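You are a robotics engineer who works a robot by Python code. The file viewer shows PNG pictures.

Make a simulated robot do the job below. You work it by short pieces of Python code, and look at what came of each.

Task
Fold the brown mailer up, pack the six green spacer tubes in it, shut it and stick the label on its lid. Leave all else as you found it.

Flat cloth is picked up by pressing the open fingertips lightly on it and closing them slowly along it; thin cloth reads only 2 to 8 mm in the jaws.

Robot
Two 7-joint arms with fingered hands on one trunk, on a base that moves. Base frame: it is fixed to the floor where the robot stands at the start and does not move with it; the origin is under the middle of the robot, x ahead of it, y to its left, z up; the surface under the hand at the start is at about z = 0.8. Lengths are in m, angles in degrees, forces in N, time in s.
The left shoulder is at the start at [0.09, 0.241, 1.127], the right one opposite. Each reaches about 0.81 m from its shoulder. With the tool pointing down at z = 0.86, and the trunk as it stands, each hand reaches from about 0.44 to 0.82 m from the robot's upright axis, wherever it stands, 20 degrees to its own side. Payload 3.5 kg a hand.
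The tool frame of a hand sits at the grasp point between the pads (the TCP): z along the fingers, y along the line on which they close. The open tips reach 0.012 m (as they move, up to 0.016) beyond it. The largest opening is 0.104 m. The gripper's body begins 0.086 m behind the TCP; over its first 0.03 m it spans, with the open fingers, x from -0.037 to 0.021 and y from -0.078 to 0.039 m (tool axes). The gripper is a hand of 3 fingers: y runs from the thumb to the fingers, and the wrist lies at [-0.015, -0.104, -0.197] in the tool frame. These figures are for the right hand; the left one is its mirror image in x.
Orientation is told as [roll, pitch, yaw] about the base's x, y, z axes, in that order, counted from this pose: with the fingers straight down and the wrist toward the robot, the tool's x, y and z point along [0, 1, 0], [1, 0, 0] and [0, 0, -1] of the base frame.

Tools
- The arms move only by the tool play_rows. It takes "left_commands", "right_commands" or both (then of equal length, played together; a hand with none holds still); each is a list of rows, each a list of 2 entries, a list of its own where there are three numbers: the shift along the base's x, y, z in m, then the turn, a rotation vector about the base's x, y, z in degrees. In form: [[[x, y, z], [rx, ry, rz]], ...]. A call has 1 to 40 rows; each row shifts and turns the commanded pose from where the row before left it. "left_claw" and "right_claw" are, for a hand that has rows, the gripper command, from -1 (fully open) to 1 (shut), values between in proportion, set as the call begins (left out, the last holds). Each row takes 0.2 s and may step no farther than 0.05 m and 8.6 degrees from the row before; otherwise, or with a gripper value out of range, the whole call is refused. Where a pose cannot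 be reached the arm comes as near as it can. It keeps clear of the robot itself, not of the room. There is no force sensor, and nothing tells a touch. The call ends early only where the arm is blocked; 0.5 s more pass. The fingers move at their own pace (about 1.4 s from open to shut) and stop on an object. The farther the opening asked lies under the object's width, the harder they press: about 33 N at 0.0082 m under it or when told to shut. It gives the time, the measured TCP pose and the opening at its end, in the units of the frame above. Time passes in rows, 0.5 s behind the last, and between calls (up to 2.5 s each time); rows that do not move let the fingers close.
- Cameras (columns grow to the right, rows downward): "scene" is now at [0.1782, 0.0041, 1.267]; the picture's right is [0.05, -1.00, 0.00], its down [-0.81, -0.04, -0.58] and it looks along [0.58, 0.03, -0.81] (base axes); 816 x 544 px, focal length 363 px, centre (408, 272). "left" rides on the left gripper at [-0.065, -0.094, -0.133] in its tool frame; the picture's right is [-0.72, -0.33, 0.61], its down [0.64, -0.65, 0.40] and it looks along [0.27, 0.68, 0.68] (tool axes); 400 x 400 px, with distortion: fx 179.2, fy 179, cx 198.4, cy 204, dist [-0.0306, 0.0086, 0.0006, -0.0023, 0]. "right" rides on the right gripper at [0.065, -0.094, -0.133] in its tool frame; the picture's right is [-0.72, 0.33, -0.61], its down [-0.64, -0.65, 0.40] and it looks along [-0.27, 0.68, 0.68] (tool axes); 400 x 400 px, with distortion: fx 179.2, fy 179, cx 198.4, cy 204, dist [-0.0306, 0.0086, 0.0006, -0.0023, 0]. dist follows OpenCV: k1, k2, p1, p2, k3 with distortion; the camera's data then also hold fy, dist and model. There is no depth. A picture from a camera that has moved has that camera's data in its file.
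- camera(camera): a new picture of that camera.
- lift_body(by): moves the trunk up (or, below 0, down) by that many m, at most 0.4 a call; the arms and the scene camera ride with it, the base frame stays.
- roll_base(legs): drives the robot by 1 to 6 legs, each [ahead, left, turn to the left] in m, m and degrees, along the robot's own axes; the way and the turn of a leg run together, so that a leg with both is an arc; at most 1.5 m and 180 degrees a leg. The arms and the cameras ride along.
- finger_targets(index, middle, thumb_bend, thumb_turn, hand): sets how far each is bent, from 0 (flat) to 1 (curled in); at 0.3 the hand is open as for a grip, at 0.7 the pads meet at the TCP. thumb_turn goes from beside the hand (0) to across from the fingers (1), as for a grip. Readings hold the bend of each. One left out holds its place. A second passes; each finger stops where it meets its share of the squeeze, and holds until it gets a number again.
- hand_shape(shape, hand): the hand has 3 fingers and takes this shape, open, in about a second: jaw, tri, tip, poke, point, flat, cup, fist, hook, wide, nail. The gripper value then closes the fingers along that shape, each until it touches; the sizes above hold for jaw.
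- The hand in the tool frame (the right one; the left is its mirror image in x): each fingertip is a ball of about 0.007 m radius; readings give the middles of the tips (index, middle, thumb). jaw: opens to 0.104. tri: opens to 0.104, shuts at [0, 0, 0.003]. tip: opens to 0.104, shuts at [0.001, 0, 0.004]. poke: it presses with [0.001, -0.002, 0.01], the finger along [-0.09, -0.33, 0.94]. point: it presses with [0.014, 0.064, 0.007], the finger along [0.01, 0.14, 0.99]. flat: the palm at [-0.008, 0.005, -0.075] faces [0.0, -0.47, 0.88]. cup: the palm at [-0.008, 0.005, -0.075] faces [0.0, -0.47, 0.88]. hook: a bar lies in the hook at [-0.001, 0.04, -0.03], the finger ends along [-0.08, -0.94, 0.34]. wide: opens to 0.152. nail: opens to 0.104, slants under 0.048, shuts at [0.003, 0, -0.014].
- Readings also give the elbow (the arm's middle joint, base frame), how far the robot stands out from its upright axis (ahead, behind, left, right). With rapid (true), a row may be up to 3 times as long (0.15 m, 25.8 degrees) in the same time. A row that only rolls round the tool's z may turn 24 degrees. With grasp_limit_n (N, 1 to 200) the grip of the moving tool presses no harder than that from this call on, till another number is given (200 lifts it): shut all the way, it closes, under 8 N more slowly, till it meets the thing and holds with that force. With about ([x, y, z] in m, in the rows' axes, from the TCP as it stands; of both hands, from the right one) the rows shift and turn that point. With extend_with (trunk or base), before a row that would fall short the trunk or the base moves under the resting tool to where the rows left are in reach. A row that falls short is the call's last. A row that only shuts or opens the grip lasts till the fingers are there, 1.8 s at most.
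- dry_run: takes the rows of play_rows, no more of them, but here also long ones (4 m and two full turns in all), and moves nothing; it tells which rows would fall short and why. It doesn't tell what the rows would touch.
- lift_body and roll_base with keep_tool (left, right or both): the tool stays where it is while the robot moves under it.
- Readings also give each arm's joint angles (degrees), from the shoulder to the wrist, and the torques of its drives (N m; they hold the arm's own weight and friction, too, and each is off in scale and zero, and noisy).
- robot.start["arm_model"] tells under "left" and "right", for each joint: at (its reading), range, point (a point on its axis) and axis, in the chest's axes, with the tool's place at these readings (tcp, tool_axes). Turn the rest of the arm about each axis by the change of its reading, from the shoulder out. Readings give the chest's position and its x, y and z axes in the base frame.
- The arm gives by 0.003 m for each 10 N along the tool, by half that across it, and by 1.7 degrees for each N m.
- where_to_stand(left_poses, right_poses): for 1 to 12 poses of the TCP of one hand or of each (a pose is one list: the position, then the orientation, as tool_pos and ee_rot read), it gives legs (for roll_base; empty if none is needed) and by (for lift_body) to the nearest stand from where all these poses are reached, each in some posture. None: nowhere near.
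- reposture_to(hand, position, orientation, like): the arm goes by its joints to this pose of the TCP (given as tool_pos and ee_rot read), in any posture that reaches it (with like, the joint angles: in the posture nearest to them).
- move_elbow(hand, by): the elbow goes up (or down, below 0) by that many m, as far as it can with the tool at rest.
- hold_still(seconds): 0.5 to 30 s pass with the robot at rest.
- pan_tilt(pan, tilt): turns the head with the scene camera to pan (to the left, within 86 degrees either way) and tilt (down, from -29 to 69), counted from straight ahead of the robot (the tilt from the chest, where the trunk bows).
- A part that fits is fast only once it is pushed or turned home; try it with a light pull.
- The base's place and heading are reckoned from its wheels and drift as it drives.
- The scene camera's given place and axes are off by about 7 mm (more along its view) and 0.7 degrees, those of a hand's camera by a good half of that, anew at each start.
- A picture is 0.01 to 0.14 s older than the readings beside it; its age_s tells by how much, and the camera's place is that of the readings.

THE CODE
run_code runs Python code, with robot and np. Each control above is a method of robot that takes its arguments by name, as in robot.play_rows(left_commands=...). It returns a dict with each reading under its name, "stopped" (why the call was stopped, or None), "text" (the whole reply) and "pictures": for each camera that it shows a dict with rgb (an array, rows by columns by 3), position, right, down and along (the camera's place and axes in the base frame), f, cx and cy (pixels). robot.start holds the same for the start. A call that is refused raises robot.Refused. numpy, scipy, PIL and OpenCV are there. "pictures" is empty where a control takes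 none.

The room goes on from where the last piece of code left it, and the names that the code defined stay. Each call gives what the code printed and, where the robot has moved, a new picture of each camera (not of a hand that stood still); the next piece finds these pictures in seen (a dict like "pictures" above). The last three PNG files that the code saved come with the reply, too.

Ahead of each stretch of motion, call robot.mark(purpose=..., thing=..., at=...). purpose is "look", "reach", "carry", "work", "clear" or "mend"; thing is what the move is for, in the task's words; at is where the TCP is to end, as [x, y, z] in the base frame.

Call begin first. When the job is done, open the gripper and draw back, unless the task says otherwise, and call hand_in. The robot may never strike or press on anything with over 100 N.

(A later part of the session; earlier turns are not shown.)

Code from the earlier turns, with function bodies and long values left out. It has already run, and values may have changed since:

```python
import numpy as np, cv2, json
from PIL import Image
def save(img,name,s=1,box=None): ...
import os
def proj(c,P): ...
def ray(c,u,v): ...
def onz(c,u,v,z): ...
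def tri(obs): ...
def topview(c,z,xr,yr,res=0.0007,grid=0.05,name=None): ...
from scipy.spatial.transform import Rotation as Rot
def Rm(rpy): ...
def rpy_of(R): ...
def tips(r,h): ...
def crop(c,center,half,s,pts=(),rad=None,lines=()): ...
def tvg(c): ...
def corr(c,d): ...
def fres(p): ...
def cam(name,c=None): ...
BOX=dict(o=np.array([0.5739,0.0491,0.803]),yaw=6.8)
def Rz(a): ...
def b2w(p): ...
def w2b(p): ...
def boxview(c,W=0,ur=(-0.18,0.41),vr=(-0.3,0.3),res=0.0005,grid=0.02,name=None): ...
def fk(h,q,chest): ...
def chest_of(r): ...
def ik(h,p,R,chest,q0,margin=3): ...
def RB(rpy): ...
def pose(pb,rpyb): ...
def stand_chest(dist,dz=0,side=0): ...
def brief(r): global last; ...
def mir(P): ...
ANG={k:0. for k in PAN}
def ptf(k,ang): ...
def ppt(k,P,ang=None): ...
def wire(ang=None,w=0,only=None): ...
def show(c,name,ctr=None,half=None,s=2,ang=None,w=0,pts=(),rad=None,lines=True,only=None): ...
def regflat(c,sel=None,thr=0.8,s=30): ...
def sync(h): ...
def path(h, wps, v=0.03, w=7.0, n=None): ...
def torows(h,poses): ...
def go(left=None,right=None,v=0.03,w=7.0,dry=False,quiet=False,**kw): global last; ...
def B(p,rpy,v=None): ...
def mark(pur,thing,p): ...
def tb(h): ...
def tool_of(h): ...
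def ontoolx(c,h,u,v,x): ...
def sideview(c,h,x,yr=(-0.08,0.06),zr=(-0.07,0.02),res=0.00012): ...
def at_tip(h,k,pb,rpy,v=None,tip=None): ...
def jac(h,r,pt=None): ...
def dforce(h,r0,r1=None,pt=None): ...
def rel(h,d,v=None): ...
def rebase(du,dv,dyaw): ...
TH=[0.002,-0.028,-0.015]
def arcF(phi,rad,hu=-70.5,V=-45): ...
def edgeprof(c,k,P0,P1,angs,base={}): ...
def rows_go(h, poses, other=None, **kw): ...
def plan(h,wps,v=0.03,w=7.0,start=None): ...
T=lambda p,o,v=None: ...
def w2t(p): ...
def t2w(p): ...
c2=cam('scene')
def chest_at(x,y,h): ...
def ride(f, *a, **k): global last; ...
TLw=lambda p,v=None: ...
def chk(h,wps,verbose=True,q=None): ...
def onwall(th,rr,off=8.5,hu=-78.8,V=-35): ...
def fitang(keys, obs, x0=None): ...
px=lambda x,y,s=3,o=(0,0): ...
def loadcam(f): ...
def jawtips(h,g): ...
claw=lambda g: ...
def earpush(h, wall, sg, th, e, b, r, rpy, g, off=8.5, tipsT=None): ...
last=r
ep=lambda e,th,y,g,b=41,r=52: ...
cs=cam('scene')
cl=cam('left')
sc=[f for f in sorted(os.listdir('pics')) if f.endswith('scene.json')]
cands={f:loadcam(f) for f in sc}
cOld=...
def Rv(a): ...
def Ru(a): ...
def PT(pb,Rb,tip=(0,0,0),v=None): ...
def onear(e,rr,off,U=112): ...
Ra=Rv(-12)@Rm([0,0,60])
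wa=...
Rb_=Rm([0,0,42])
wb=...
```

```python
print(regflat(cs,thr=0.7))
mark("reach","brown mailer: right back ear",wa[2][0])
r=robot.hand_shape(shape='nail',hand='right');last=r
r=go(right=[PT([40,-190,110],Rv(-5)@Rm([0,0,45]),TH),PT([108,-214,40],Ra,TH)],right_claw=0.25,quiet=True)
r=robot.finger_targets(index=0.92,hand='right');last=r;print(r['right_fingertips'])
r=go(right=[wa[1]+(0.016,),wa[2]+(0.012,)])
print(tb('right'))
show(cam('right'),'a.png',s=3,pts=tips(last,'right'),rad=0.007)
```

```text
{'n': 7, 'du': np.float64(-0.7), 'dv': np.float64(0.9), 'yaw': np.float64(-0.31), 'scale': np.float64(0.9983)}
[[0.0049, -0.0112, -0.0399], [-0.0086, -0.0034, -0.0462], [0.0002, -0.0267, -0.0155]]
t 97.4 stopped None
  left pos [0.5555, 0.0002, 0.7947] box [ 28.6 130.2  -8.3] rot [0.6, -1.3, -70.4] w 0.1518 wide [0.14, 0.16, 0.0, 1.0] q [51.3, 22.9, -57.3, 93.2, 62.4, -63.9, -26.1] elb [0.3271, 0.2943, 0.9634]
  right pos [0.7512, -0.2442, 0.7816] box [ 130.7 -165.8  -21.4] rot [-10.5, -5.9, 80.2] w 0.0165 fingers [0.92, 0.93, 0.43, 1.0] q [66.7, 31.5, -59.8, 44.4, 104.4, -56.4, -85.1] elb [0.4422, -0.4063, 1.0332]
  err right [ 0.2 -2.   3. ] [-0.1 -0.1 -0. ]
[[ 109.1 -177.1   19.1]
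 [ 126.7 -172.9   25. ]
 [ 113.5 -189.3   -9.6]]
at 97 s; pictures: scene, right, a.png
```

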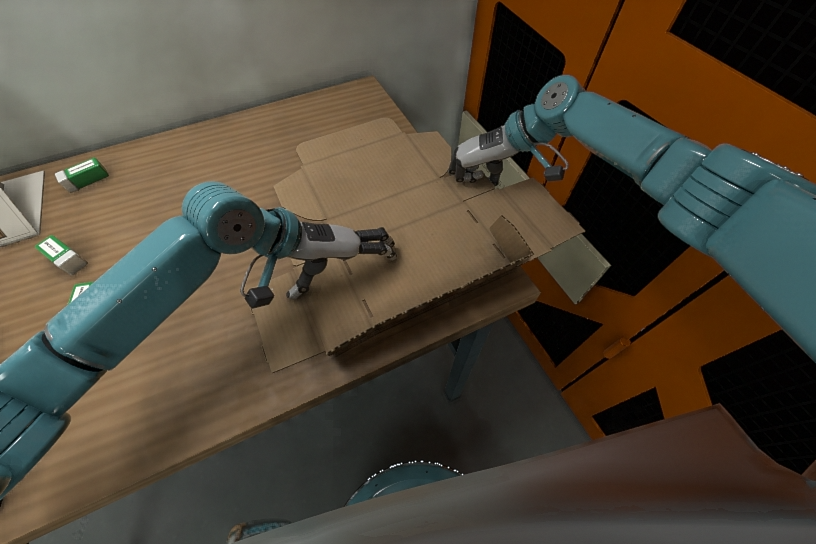

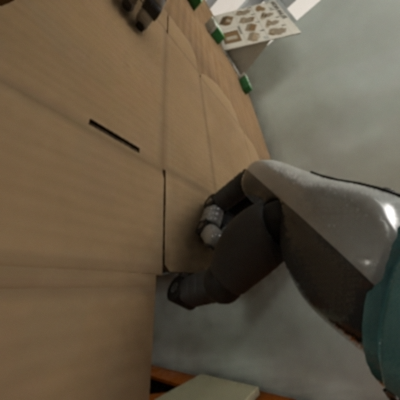

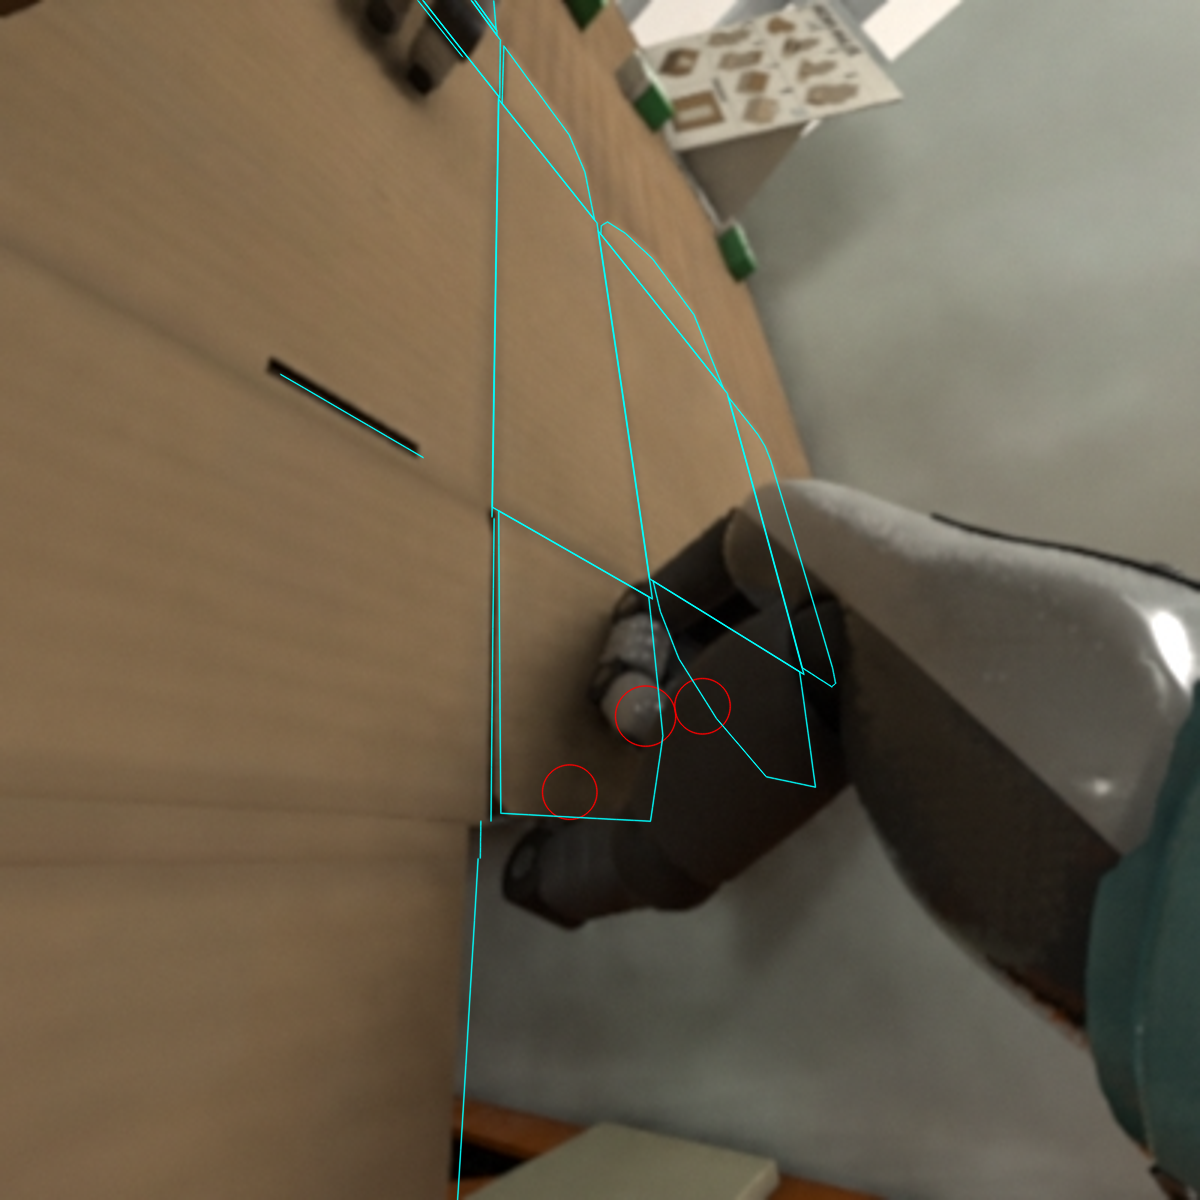

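```python
rebase(-0.5,0.7,-0.2)
pe=lambda e,v=0.018,rr=None: PT(onear(e,rr or (64 if e<40 else 62),8.5+1.5*np.clip((e-90)/40,0,1)),Ra,TH,v)
mark("work","brown mailer: crease the right back ear",pe(166)[0])
r=go(right=[pe(e) for e in np.arange(15,151,15)]+[pe(166,0.01)])
print(tb('right')[2])
cl=cam('left');ANG['eBR']=165;show(cl,'a.png',ctr=b2w([0.11,-0.08,0.02])*0+np.array([0.11,-0.08,0.02]),half=(60,50),s=8,pts=tips(last,'right'),rad=0.007)
show(cam('right'),'b.png',s=3)
```

```text
t 100.1 stopped None
  left pos [0.5556, 0.0003, 0.7947] box [ 28.8 129.7  -8.3] rot [0.6, -1.3, -70.4] w 0.1518 wide [0.14, 0.16, 0.0, 1.0] q [51.4, 22.8, -57.3, 93.2, 62.4, -63.9, -26.0] elb [0.3271, 0.2943, 0.9634]
  right pos [0.7091, -0.1266, 0.8155] box [131.3 -41.1  12.5] rot [-10.4, -5.8, 80.2] w 0.0154 fingers [0.92, 0.93, 0.43, 1.0] q [69.7, 32.5, -71.1, 70.6, 91.2, -45.8, -52.5] elb [0.4471, -0.4083, 1.0412]
  err right [0.8 0.2 0.7] [-0.2  0.1  0.2]
[114.1 -64.7  24.4]
at 100 s; pictures: scene, right, a.png, b.png
```

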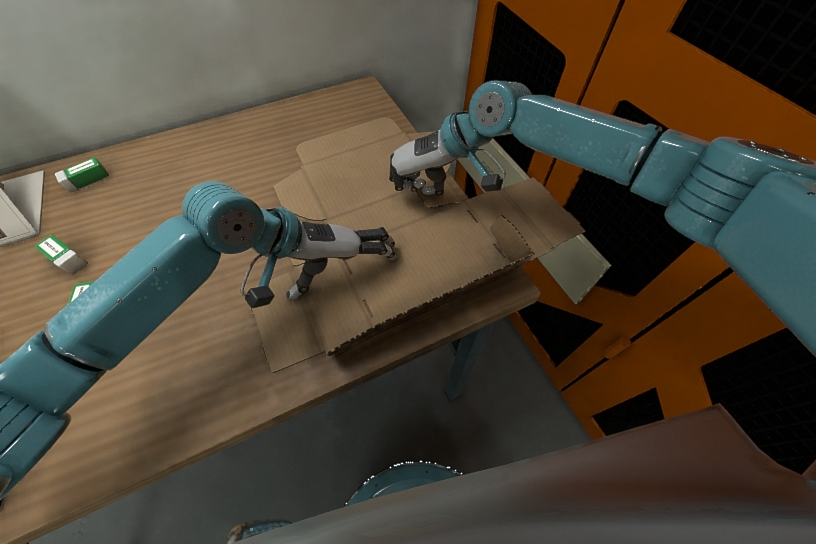

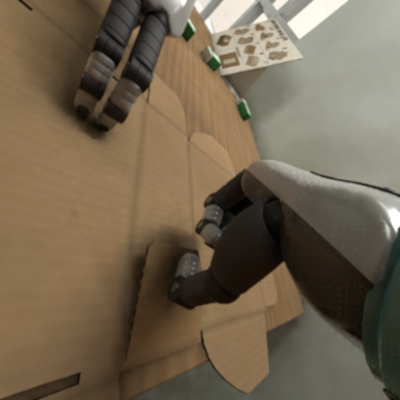

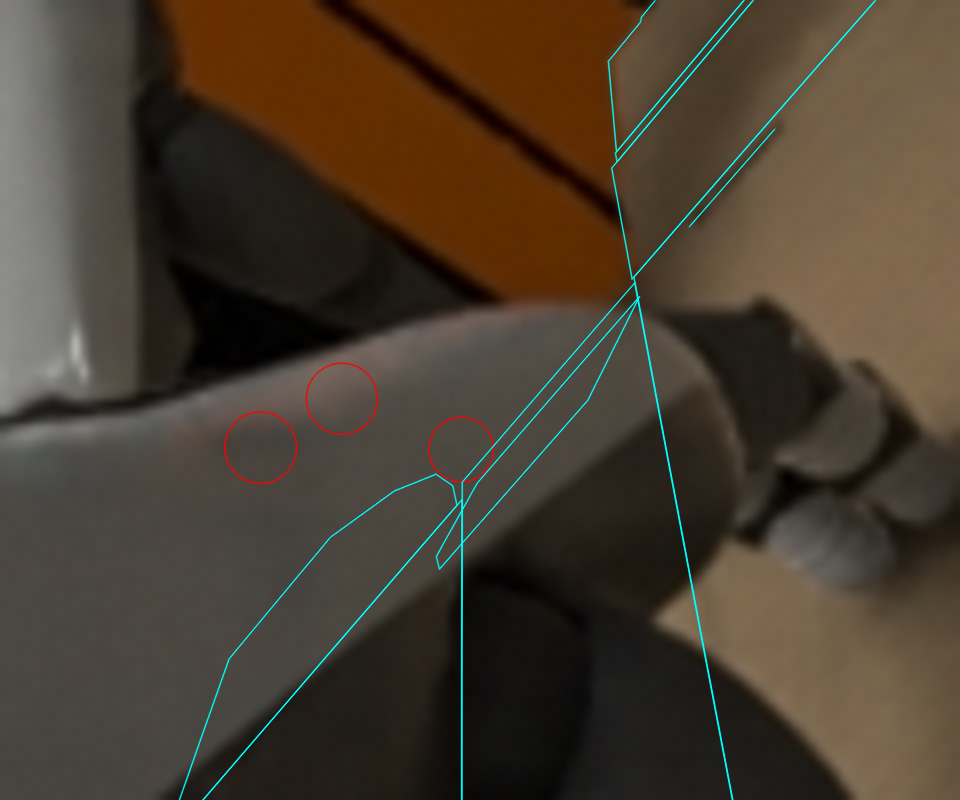

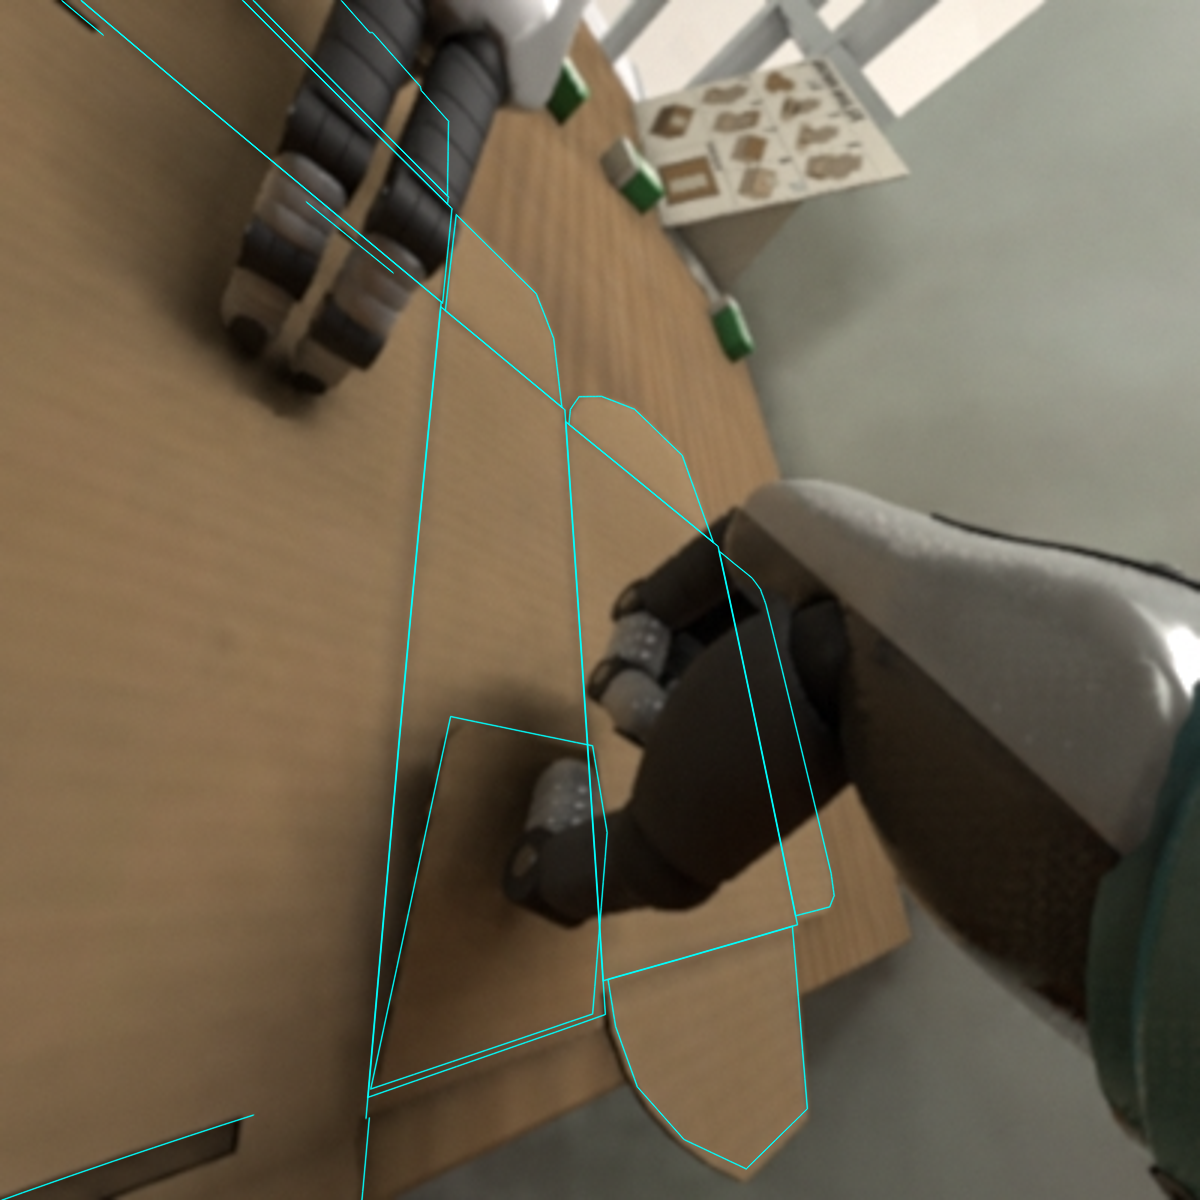

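```python
mark("clear","brown mailer: right back ear",pe(92,rr=88)[0])
Rc=Rm([0,-6,25])
w0=[pe(145,0.02),pe(120,0.02,64),pe(100,0.02,68),pe(92,0.02,88)]
w1=[PT([60,-200,95],Rv(-8)@Rm([0,0,50]),TH),PT([-60,-262,60],Rm([0,-3,32]),TH),PT([-88,-280,20],Rc,TH,0.02),PT([-88,-280,-16],Rc,TH,0.014),PT([-62,-266,-16],Rc,TH,0.012)]
chk('right',w1)
r=go(right=w0,quiet=True)
mark("reach","brown mailer: right side wall",w1[-1][0])
r=go(right=w1,v=0.04)
print(tb('right'))
ANG['eBR']=88
show(cam('right'),'a.png',s=3,pts=tips(last,'right'),rad=0.007);cs=cam('scene');show(cs,'b.png',ctr=(480,230),half=(140,100),s=5)
```

```text
[  81. -180.   83.] [ 72.  53. -65.  79. 100. -55. -51.] 0.0 elbT [-0.14 -0.16  0.28] wrT [ 0.14 -0.13  0.27]
   [ -35. -248.   46.] [ 62.  76. -69.  97. 103. -41. -37.] 0.0 elbT [-0.25 -0.2   0.31] wrT [ 0.02 -0.19  0.24]
   [ -60. -269.    8.] [ 54.  81. -72.  97. 109. -27. -42.] 0.0 elbT [-0.28 -0.2   0.32] wrT [-0.03 -0.2   0.2 ]
   [ -60. -269.  -28.] [ 50.  77. -72.  93. 112. -24. -48.] 0.0 elbT [-0.27 -0.2   0.3 ] wrT [-0.03 -0.2   0.16]
   [ -34. -255.  -28.] [ 54.  73. -74.  91. 105. -25. -40.] 0.0 elbT [-0.25 -0.2   0.29] wrT [-0.   -0.19  0.16]
t 105.4 stopped None
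  left pos [0.5559, 0.0004, 0.795] box [ 29.1 129.7  -8. ] rot [0.8, -1.2, -70.3] w 0.1521 wide [0.14, 0.16, 0.0, 1.0] q [51.4, 22.8, -57.3, 93.1, 62.2, -64.0, -25.9] elb [0.3278, 0.2943, 0.9643]
  right pos [0.624, -0.3833, 0.7764] box [ -34.5 -254.8  -26.6] rot [0.0, -6.1, 44.5] w 0.0168 fingers [0.92, 0.93, 0.43, 1.0] q [51.0, 72.1, -69.0, 90.8, 103.8, -26.6, -39.8] elb [0.3115, -0.5672, 1.0836]
  err right [0.  0.6 1.4] [ 0.1 -0.1  0. ]
[[ -55.2 -260.3   15.7]
 [ -38.3 -266.1   19. ]
 [ -61.1 -266.5  -14.5]]
at 105 s; pictures: scene, right, a.png, b.png
```

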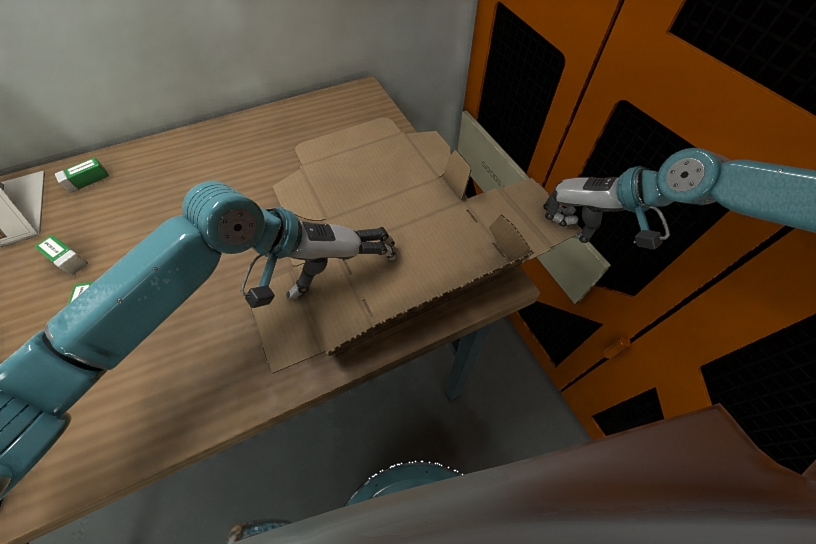

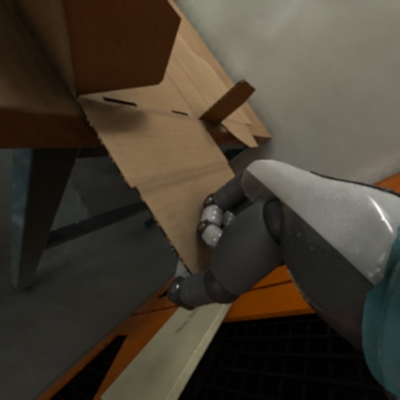

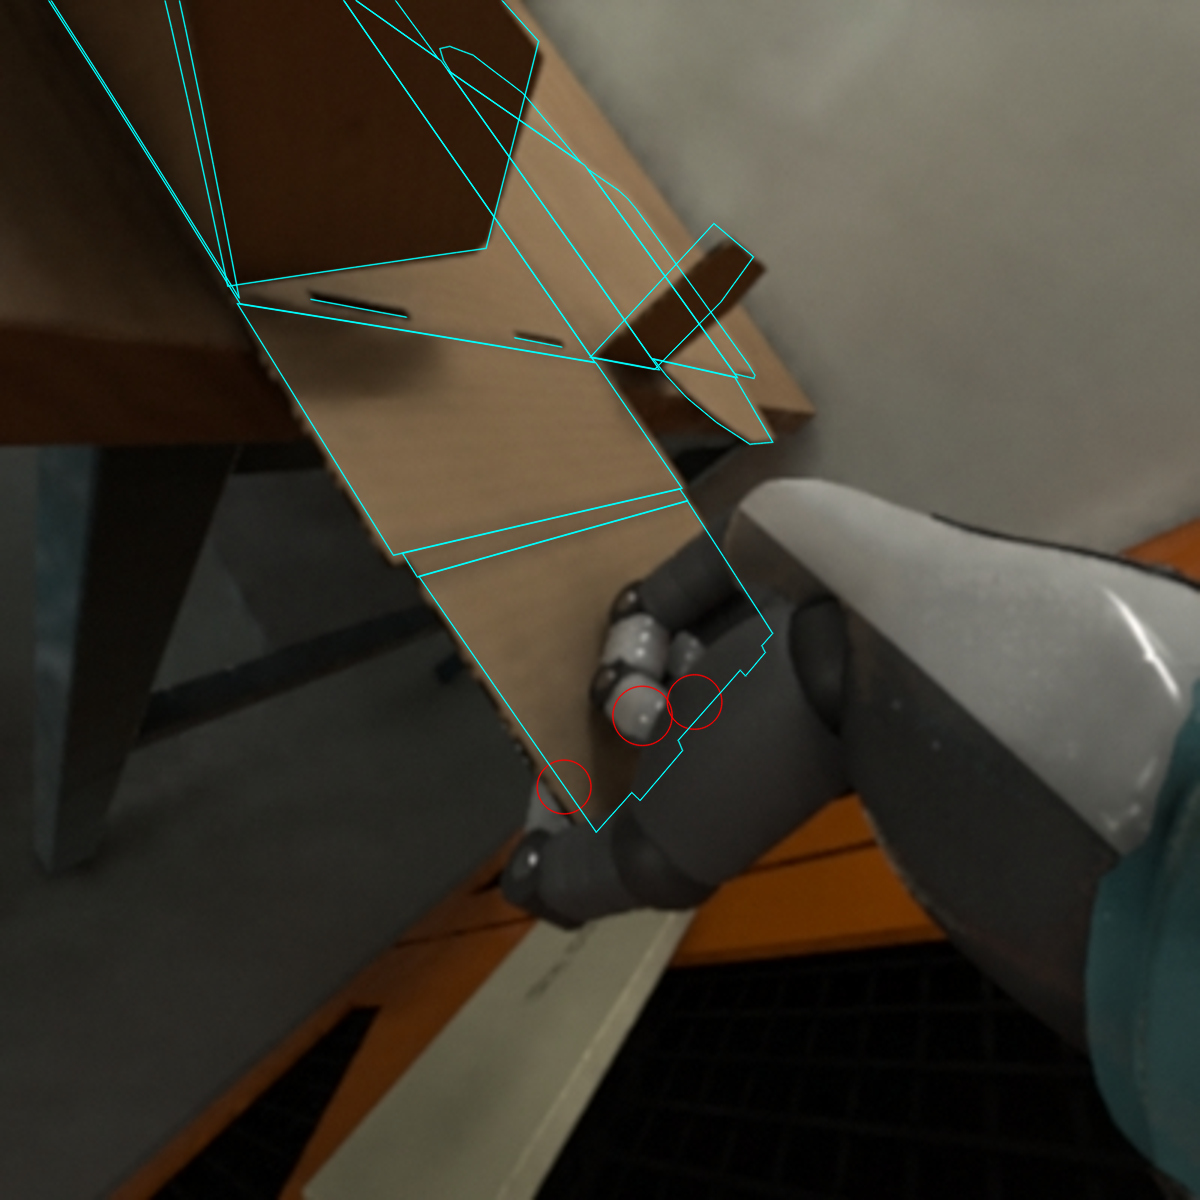

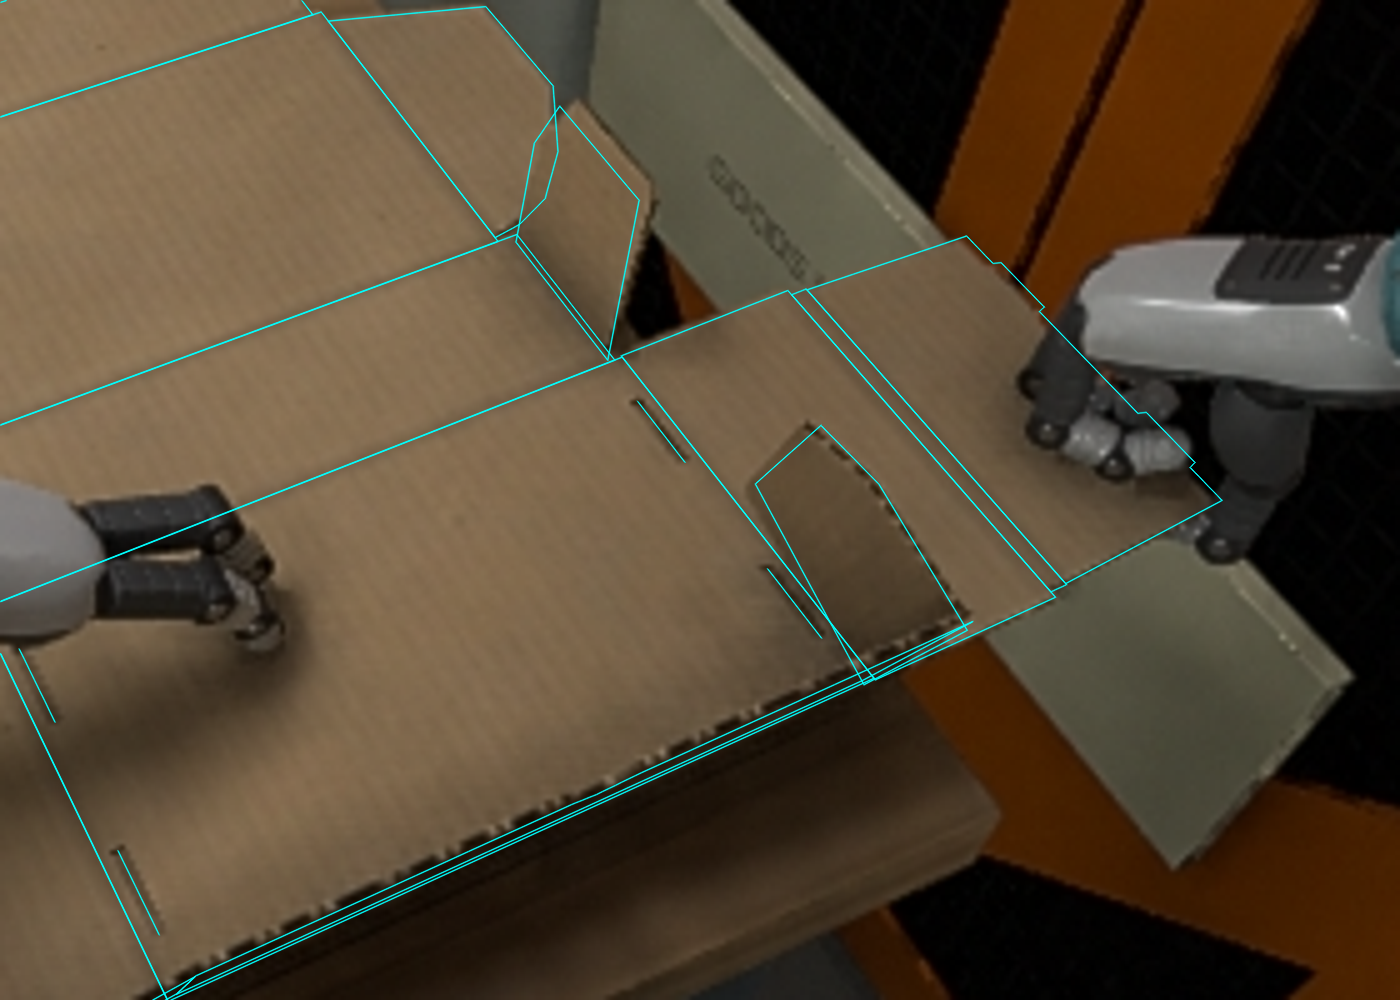

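```python
ANG['eBR']=84;ANG['eFR']=93
def chain(t1,phi,r,off):
    # (s outward from the base crease, W) of a point 'off' outside the inner wall, r along it
    a,b,c=np.radians([t1,t1+phi/2,t1+phi])
    u=lambda x:np.array([np.cos(x),np.sin(x)])
    return np.array([0,-1.5])+73.1*u(a)+6.6*u(b)+r*u(c)+off*np.array([np.sin(c),-np.cos(c)])
def sw(sg,U,p): return [U,sg*(125.5+p[0]),p[1]]
def setside(s,t1,phi): ANG['o'+s]=t1;ANG['s'+s]=ANG['i'+s]=phi/2
SEQ=[(5,5),(14,12),(25,20),(36,26),(46,35),(53,48),(55,65),(53,84)]
wp=[]
for t1,phi in SEQ:
    f=np.clip((t1+phi-30)/70,0,1)
    wp.append(PT(sw(-1,-62+10*f,chain(t1,phi,61-2*f,8.5+f)),Rm([0,-6+4*f,25+25*f]),TH,0.016))
mark("work","brown mailer: bend the right side wall up",wp[-1][0])
r=go(right=wp);print(tb('right')[2])
setside('R',*SEQ[-1])
cl=cam('left');show(cl,'a.png',ctr=(180,70),half=(90,70),s=6,pts=tips(last,'right'),rad=0.007);show(cam('right'),'b.png',s=3)
```

```text
t 108.9 stopped None
  left pos [0.5563, 0.0005, 0.795] box [ 29.5 129.6  -8. ] rot [0.6, -1.5, -69.9] w 0.1519 wide [0.14, 0.16, 0.0, 1.0] q [51.3, 22.9, -57.2, 93.5, 62.0, -63.8, -25.4] elb [0.3274, 0.2957, 0.9649]
  right pos [0.5795, -0.2466, 0.9034] box [ -30.9 -111.1  100.4] rot [-0.2, -1.6, 69.4] w 0.0143 fingers [0.91, 0.93, 0.42, 1.0] q [69.3, 66.6, -66.9, 111.8, 92.7, -53.9, -24.8] elb [0.3531, -0.5494, 1.104]
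  err right [1.2 0.6 3.8] [-0.4 -0.  -0.1]
[ -48.9 -134.   115. ]
at 109 s; pictures: scene, right, a.png, b.png
```

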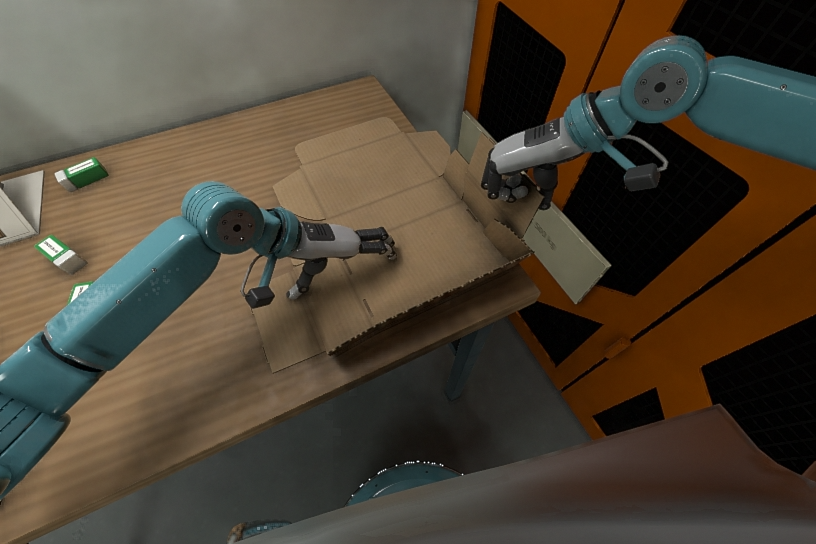

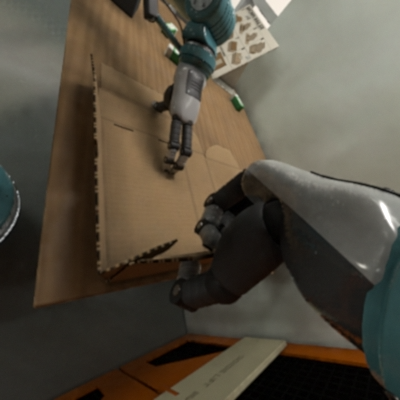

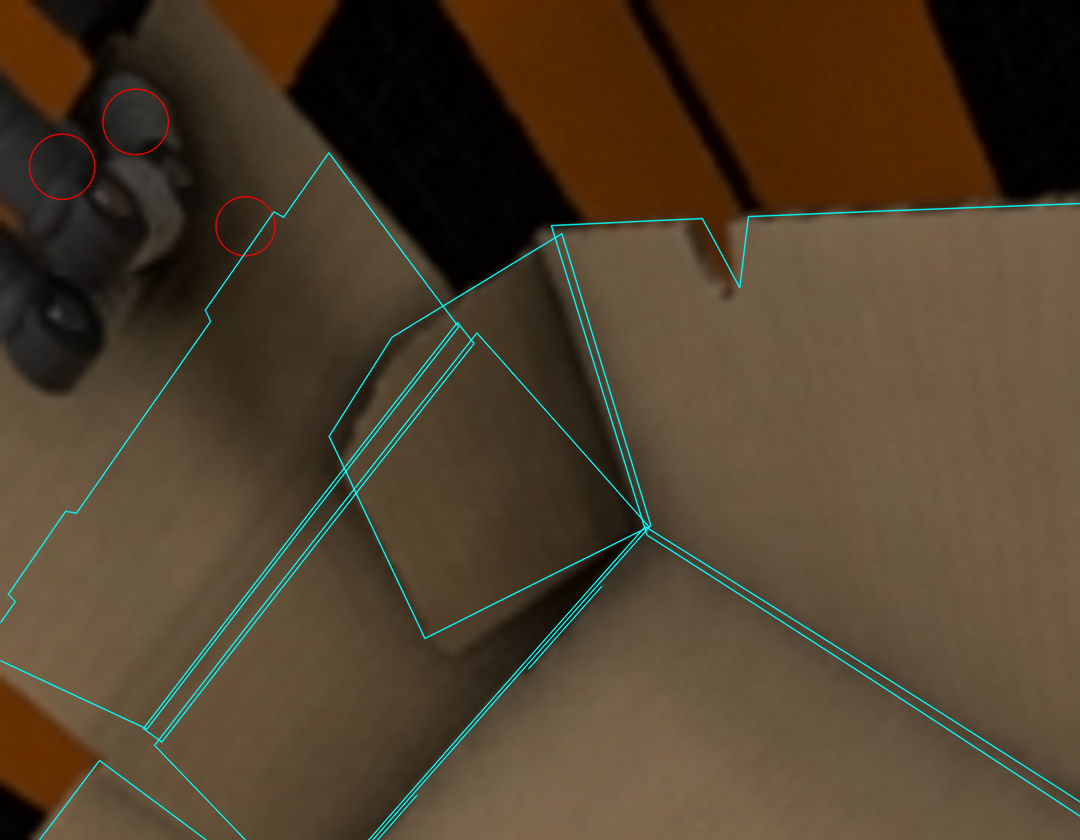

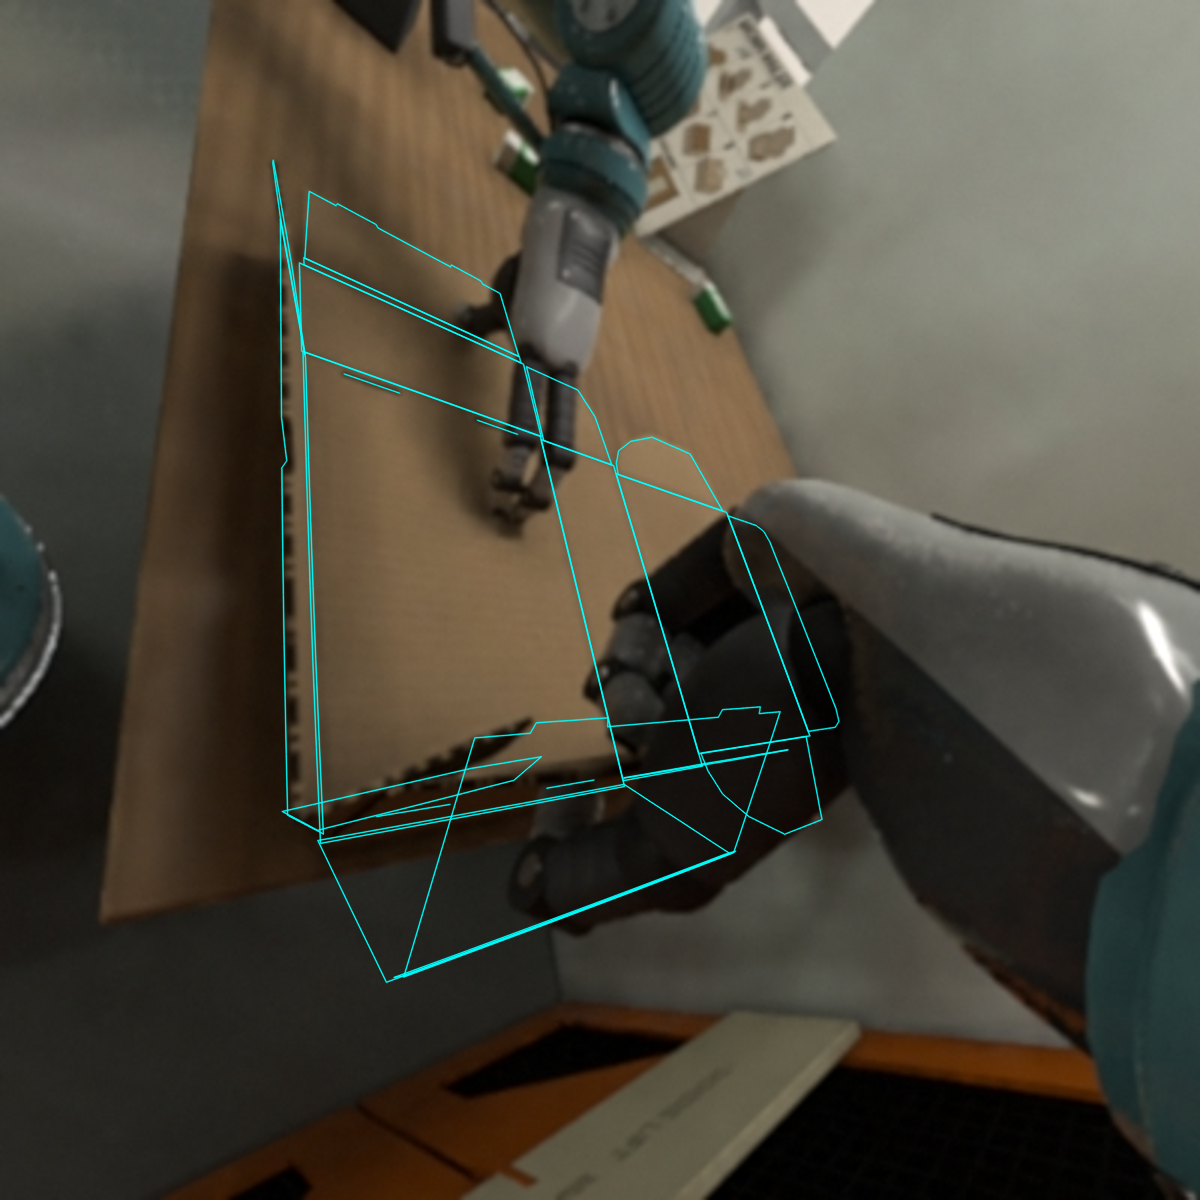

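```python
cr=cam('right');cs=cam('scene')
ims=[]
for t1,phi in[(88,0),(95,-10)]:
    setside('R',t1,phi);ANG['eFR']=103
    ims.append(np.hstack([show(cl,None,ctr=(160,80),half=(80,80),s=4),show(cs,None,ctr=(500,210),half=(80,80),s=4)]))
Image.fromarray(np.vstack(ims)).save('a.png')
save(cl['rgb'],'b.png',3);print(tb('right'))
```

```text
[[ -45.3 -119.8  140.5]
 [ -27.5 -120.1  146.5]
 [ -48.9 -134.   115. ]]
at 109 s; pictures: a.png, b.png
```

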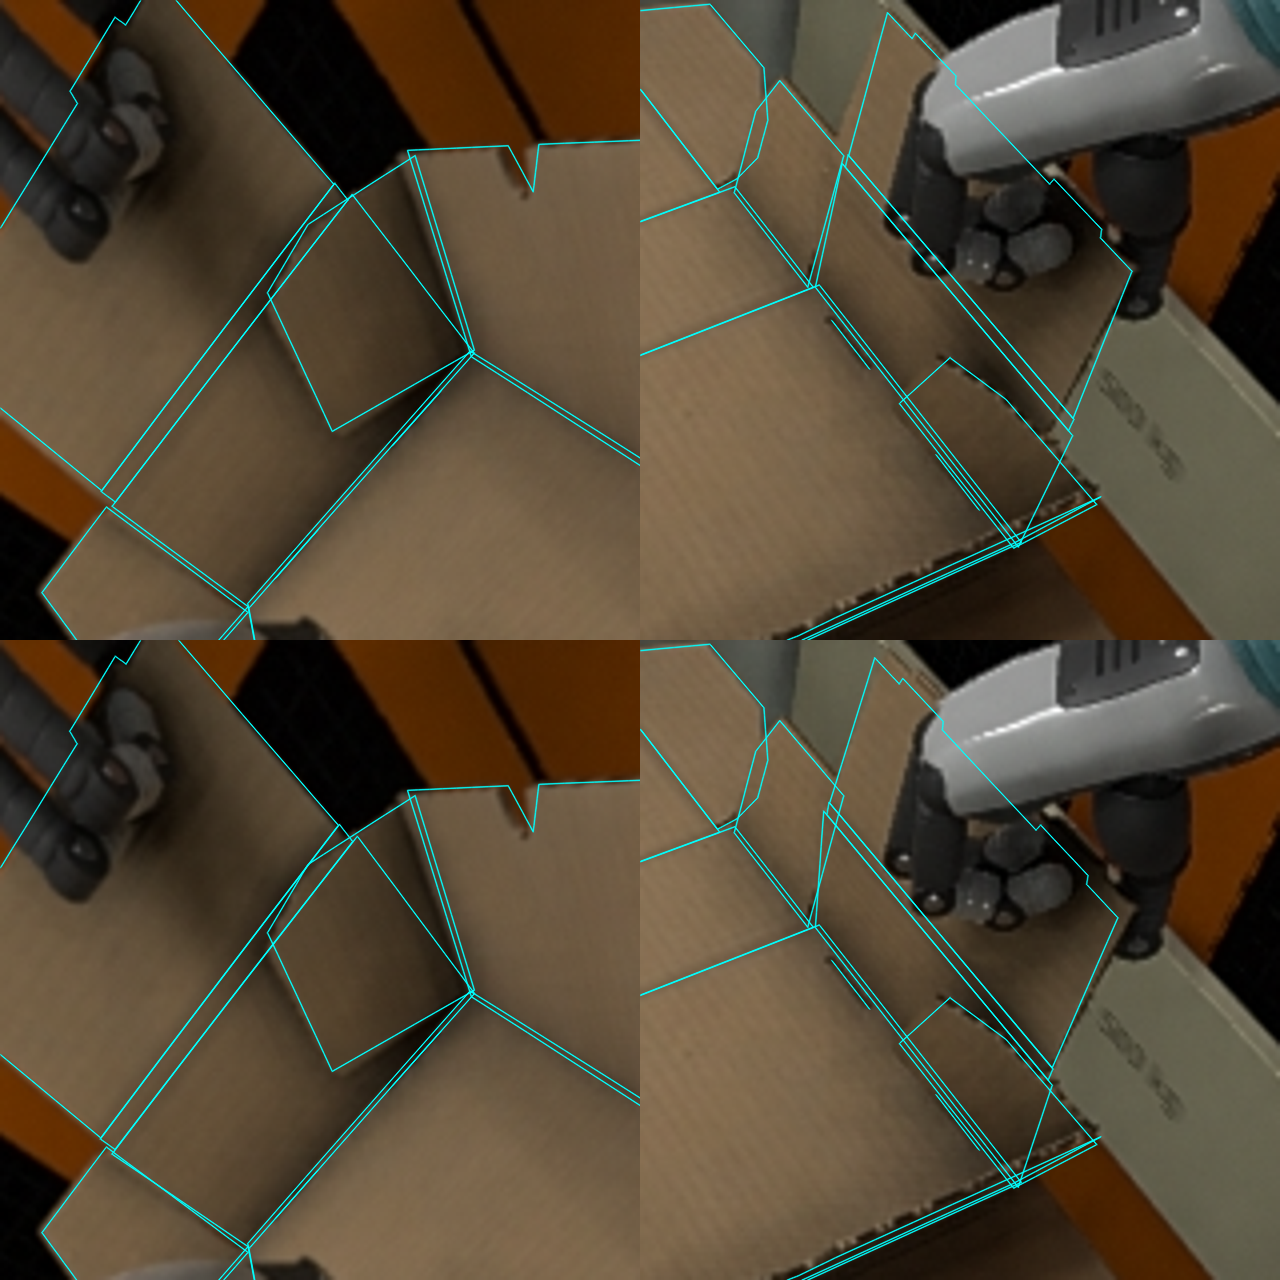

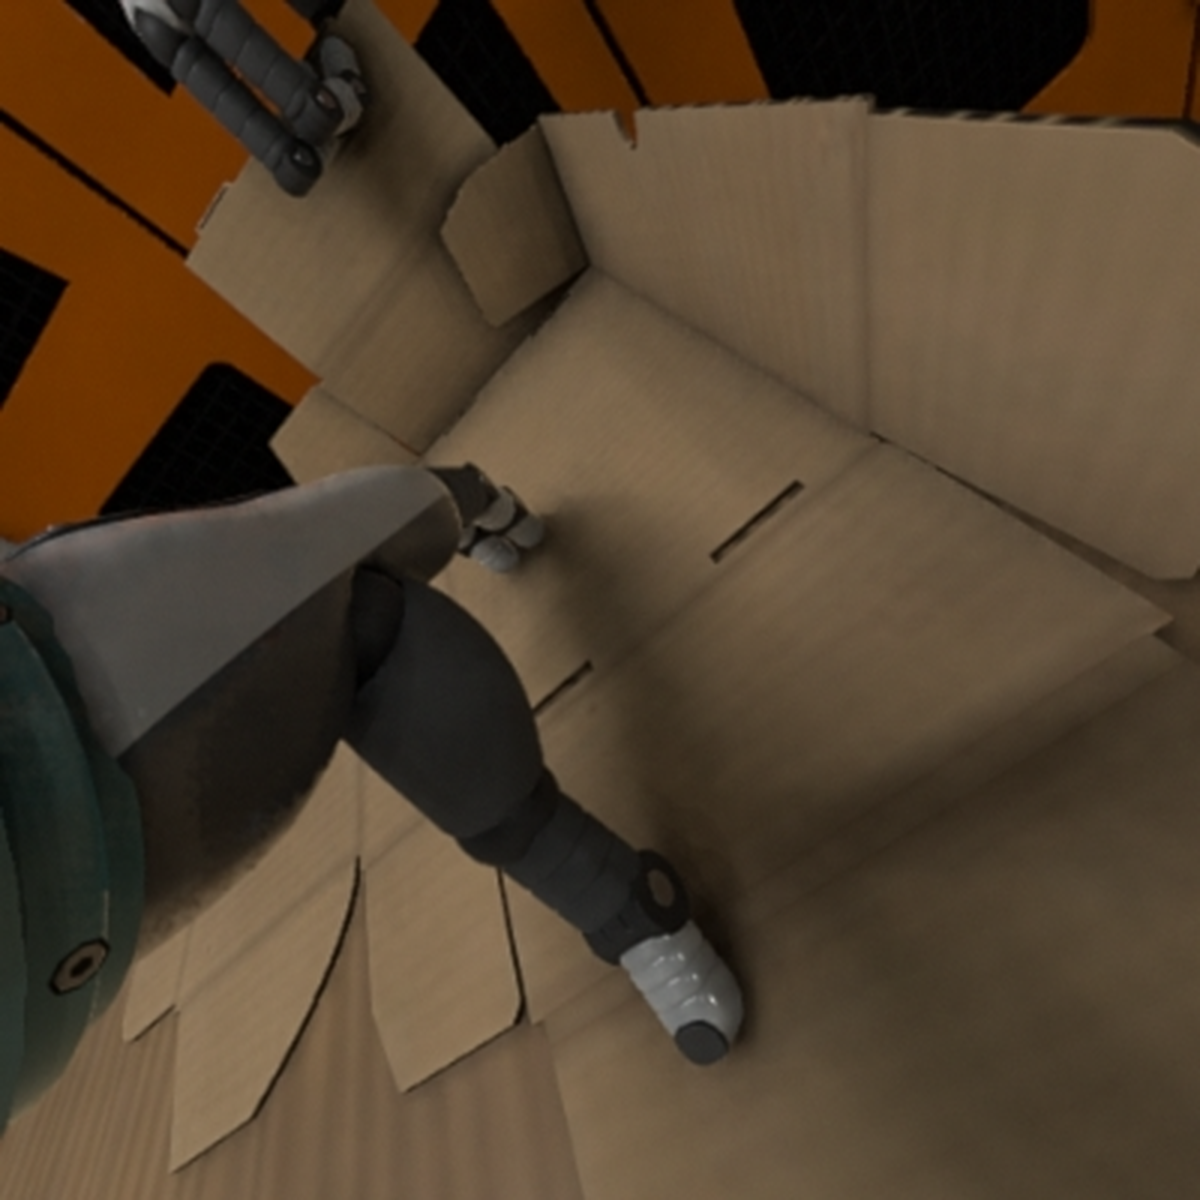

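```python
pol=lambda th,rad,off=9: np.array([rad*np.cos(np.radians(th))+off*np.sin(np.radians(th)),-1.5+rad*np.sin(np.radians(th))-off*np.cos(np.radians(th))])
wp=[PT(sw(-1,-52,pol(th,rad)),Rm([0,-2,y]),TH,0.018) for th,rad,y in[(82,124,48),(70,132,45),(58,141,42),(48,150,38),(45,168,36),(56,190,34)]]
mark("clear","brown mailer: right side wall",wp[-1][0])
chk('right',wp[-3:])
r=go(right=wp)
setside('R',42,0);ANG['eFR']=93
cl=cam('left');cs=cam('scene')
Image.fromarray(np.hstack([show(cl,None,ctr=(160,80),half=(80,80),s=5),show(cs,None,ctr=(520,210),half=(80,80),s=5)])).save('a.png');show(cam('right'),'b.png',s=3)
```

```text
[ -28. -217.   90.] [ 66.  74. -65. 101. 101. -50. -33.] 0.0 elbT [-0.24 -0.2   0.32] wrT [ 0.03 -0.16  0.29]
   [ -28. -236.   97.] [ 67.  75. -65.  99. 102. -51. -35.] 0.0 elbT [-0.25 -0.2   0.32] wrT [ 0.03 -0.18  0.29]
   [ -27. -225.  137.] [ 71.  76. -63. 103. 100. -55. -26.] 0.0 elbT [-0.25 -0.2   0.33] wrT [ 0.03 -0.17  0.33]
t 111.5 stopped None
  left pos [0.5563, 0.0006, 0.795] box [ 29.5 129.7  -8. ] rot [0.7, -1.4, -70.1] w 0.152 wide [0.14, 0.16, 0.0, 1.0] q [51.3, 22.8, -57.3, 93.2, 62.1, -63.8, -25.7] elb [0.3249, 0.2943, 0.9633]
  right pos [0.6228, -0.3522, 0.9425] box [ -25.2 -225.1  139.5] rot [-0.2, -2.0, 53.6] w 0.0163 fingers [0.92, 0.93, 0.43, 1.0] q [70.8, 76.1, -62.6, 102.9, 99.9, -55.3, -26.5] elb [0.3167, -0.5763, 1.1322]
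  err right [ 2.  -0.2  2.5] [-0.1 -0.2  0.1]
at 112 s; pictures: scene, right, a.png, b.png
```

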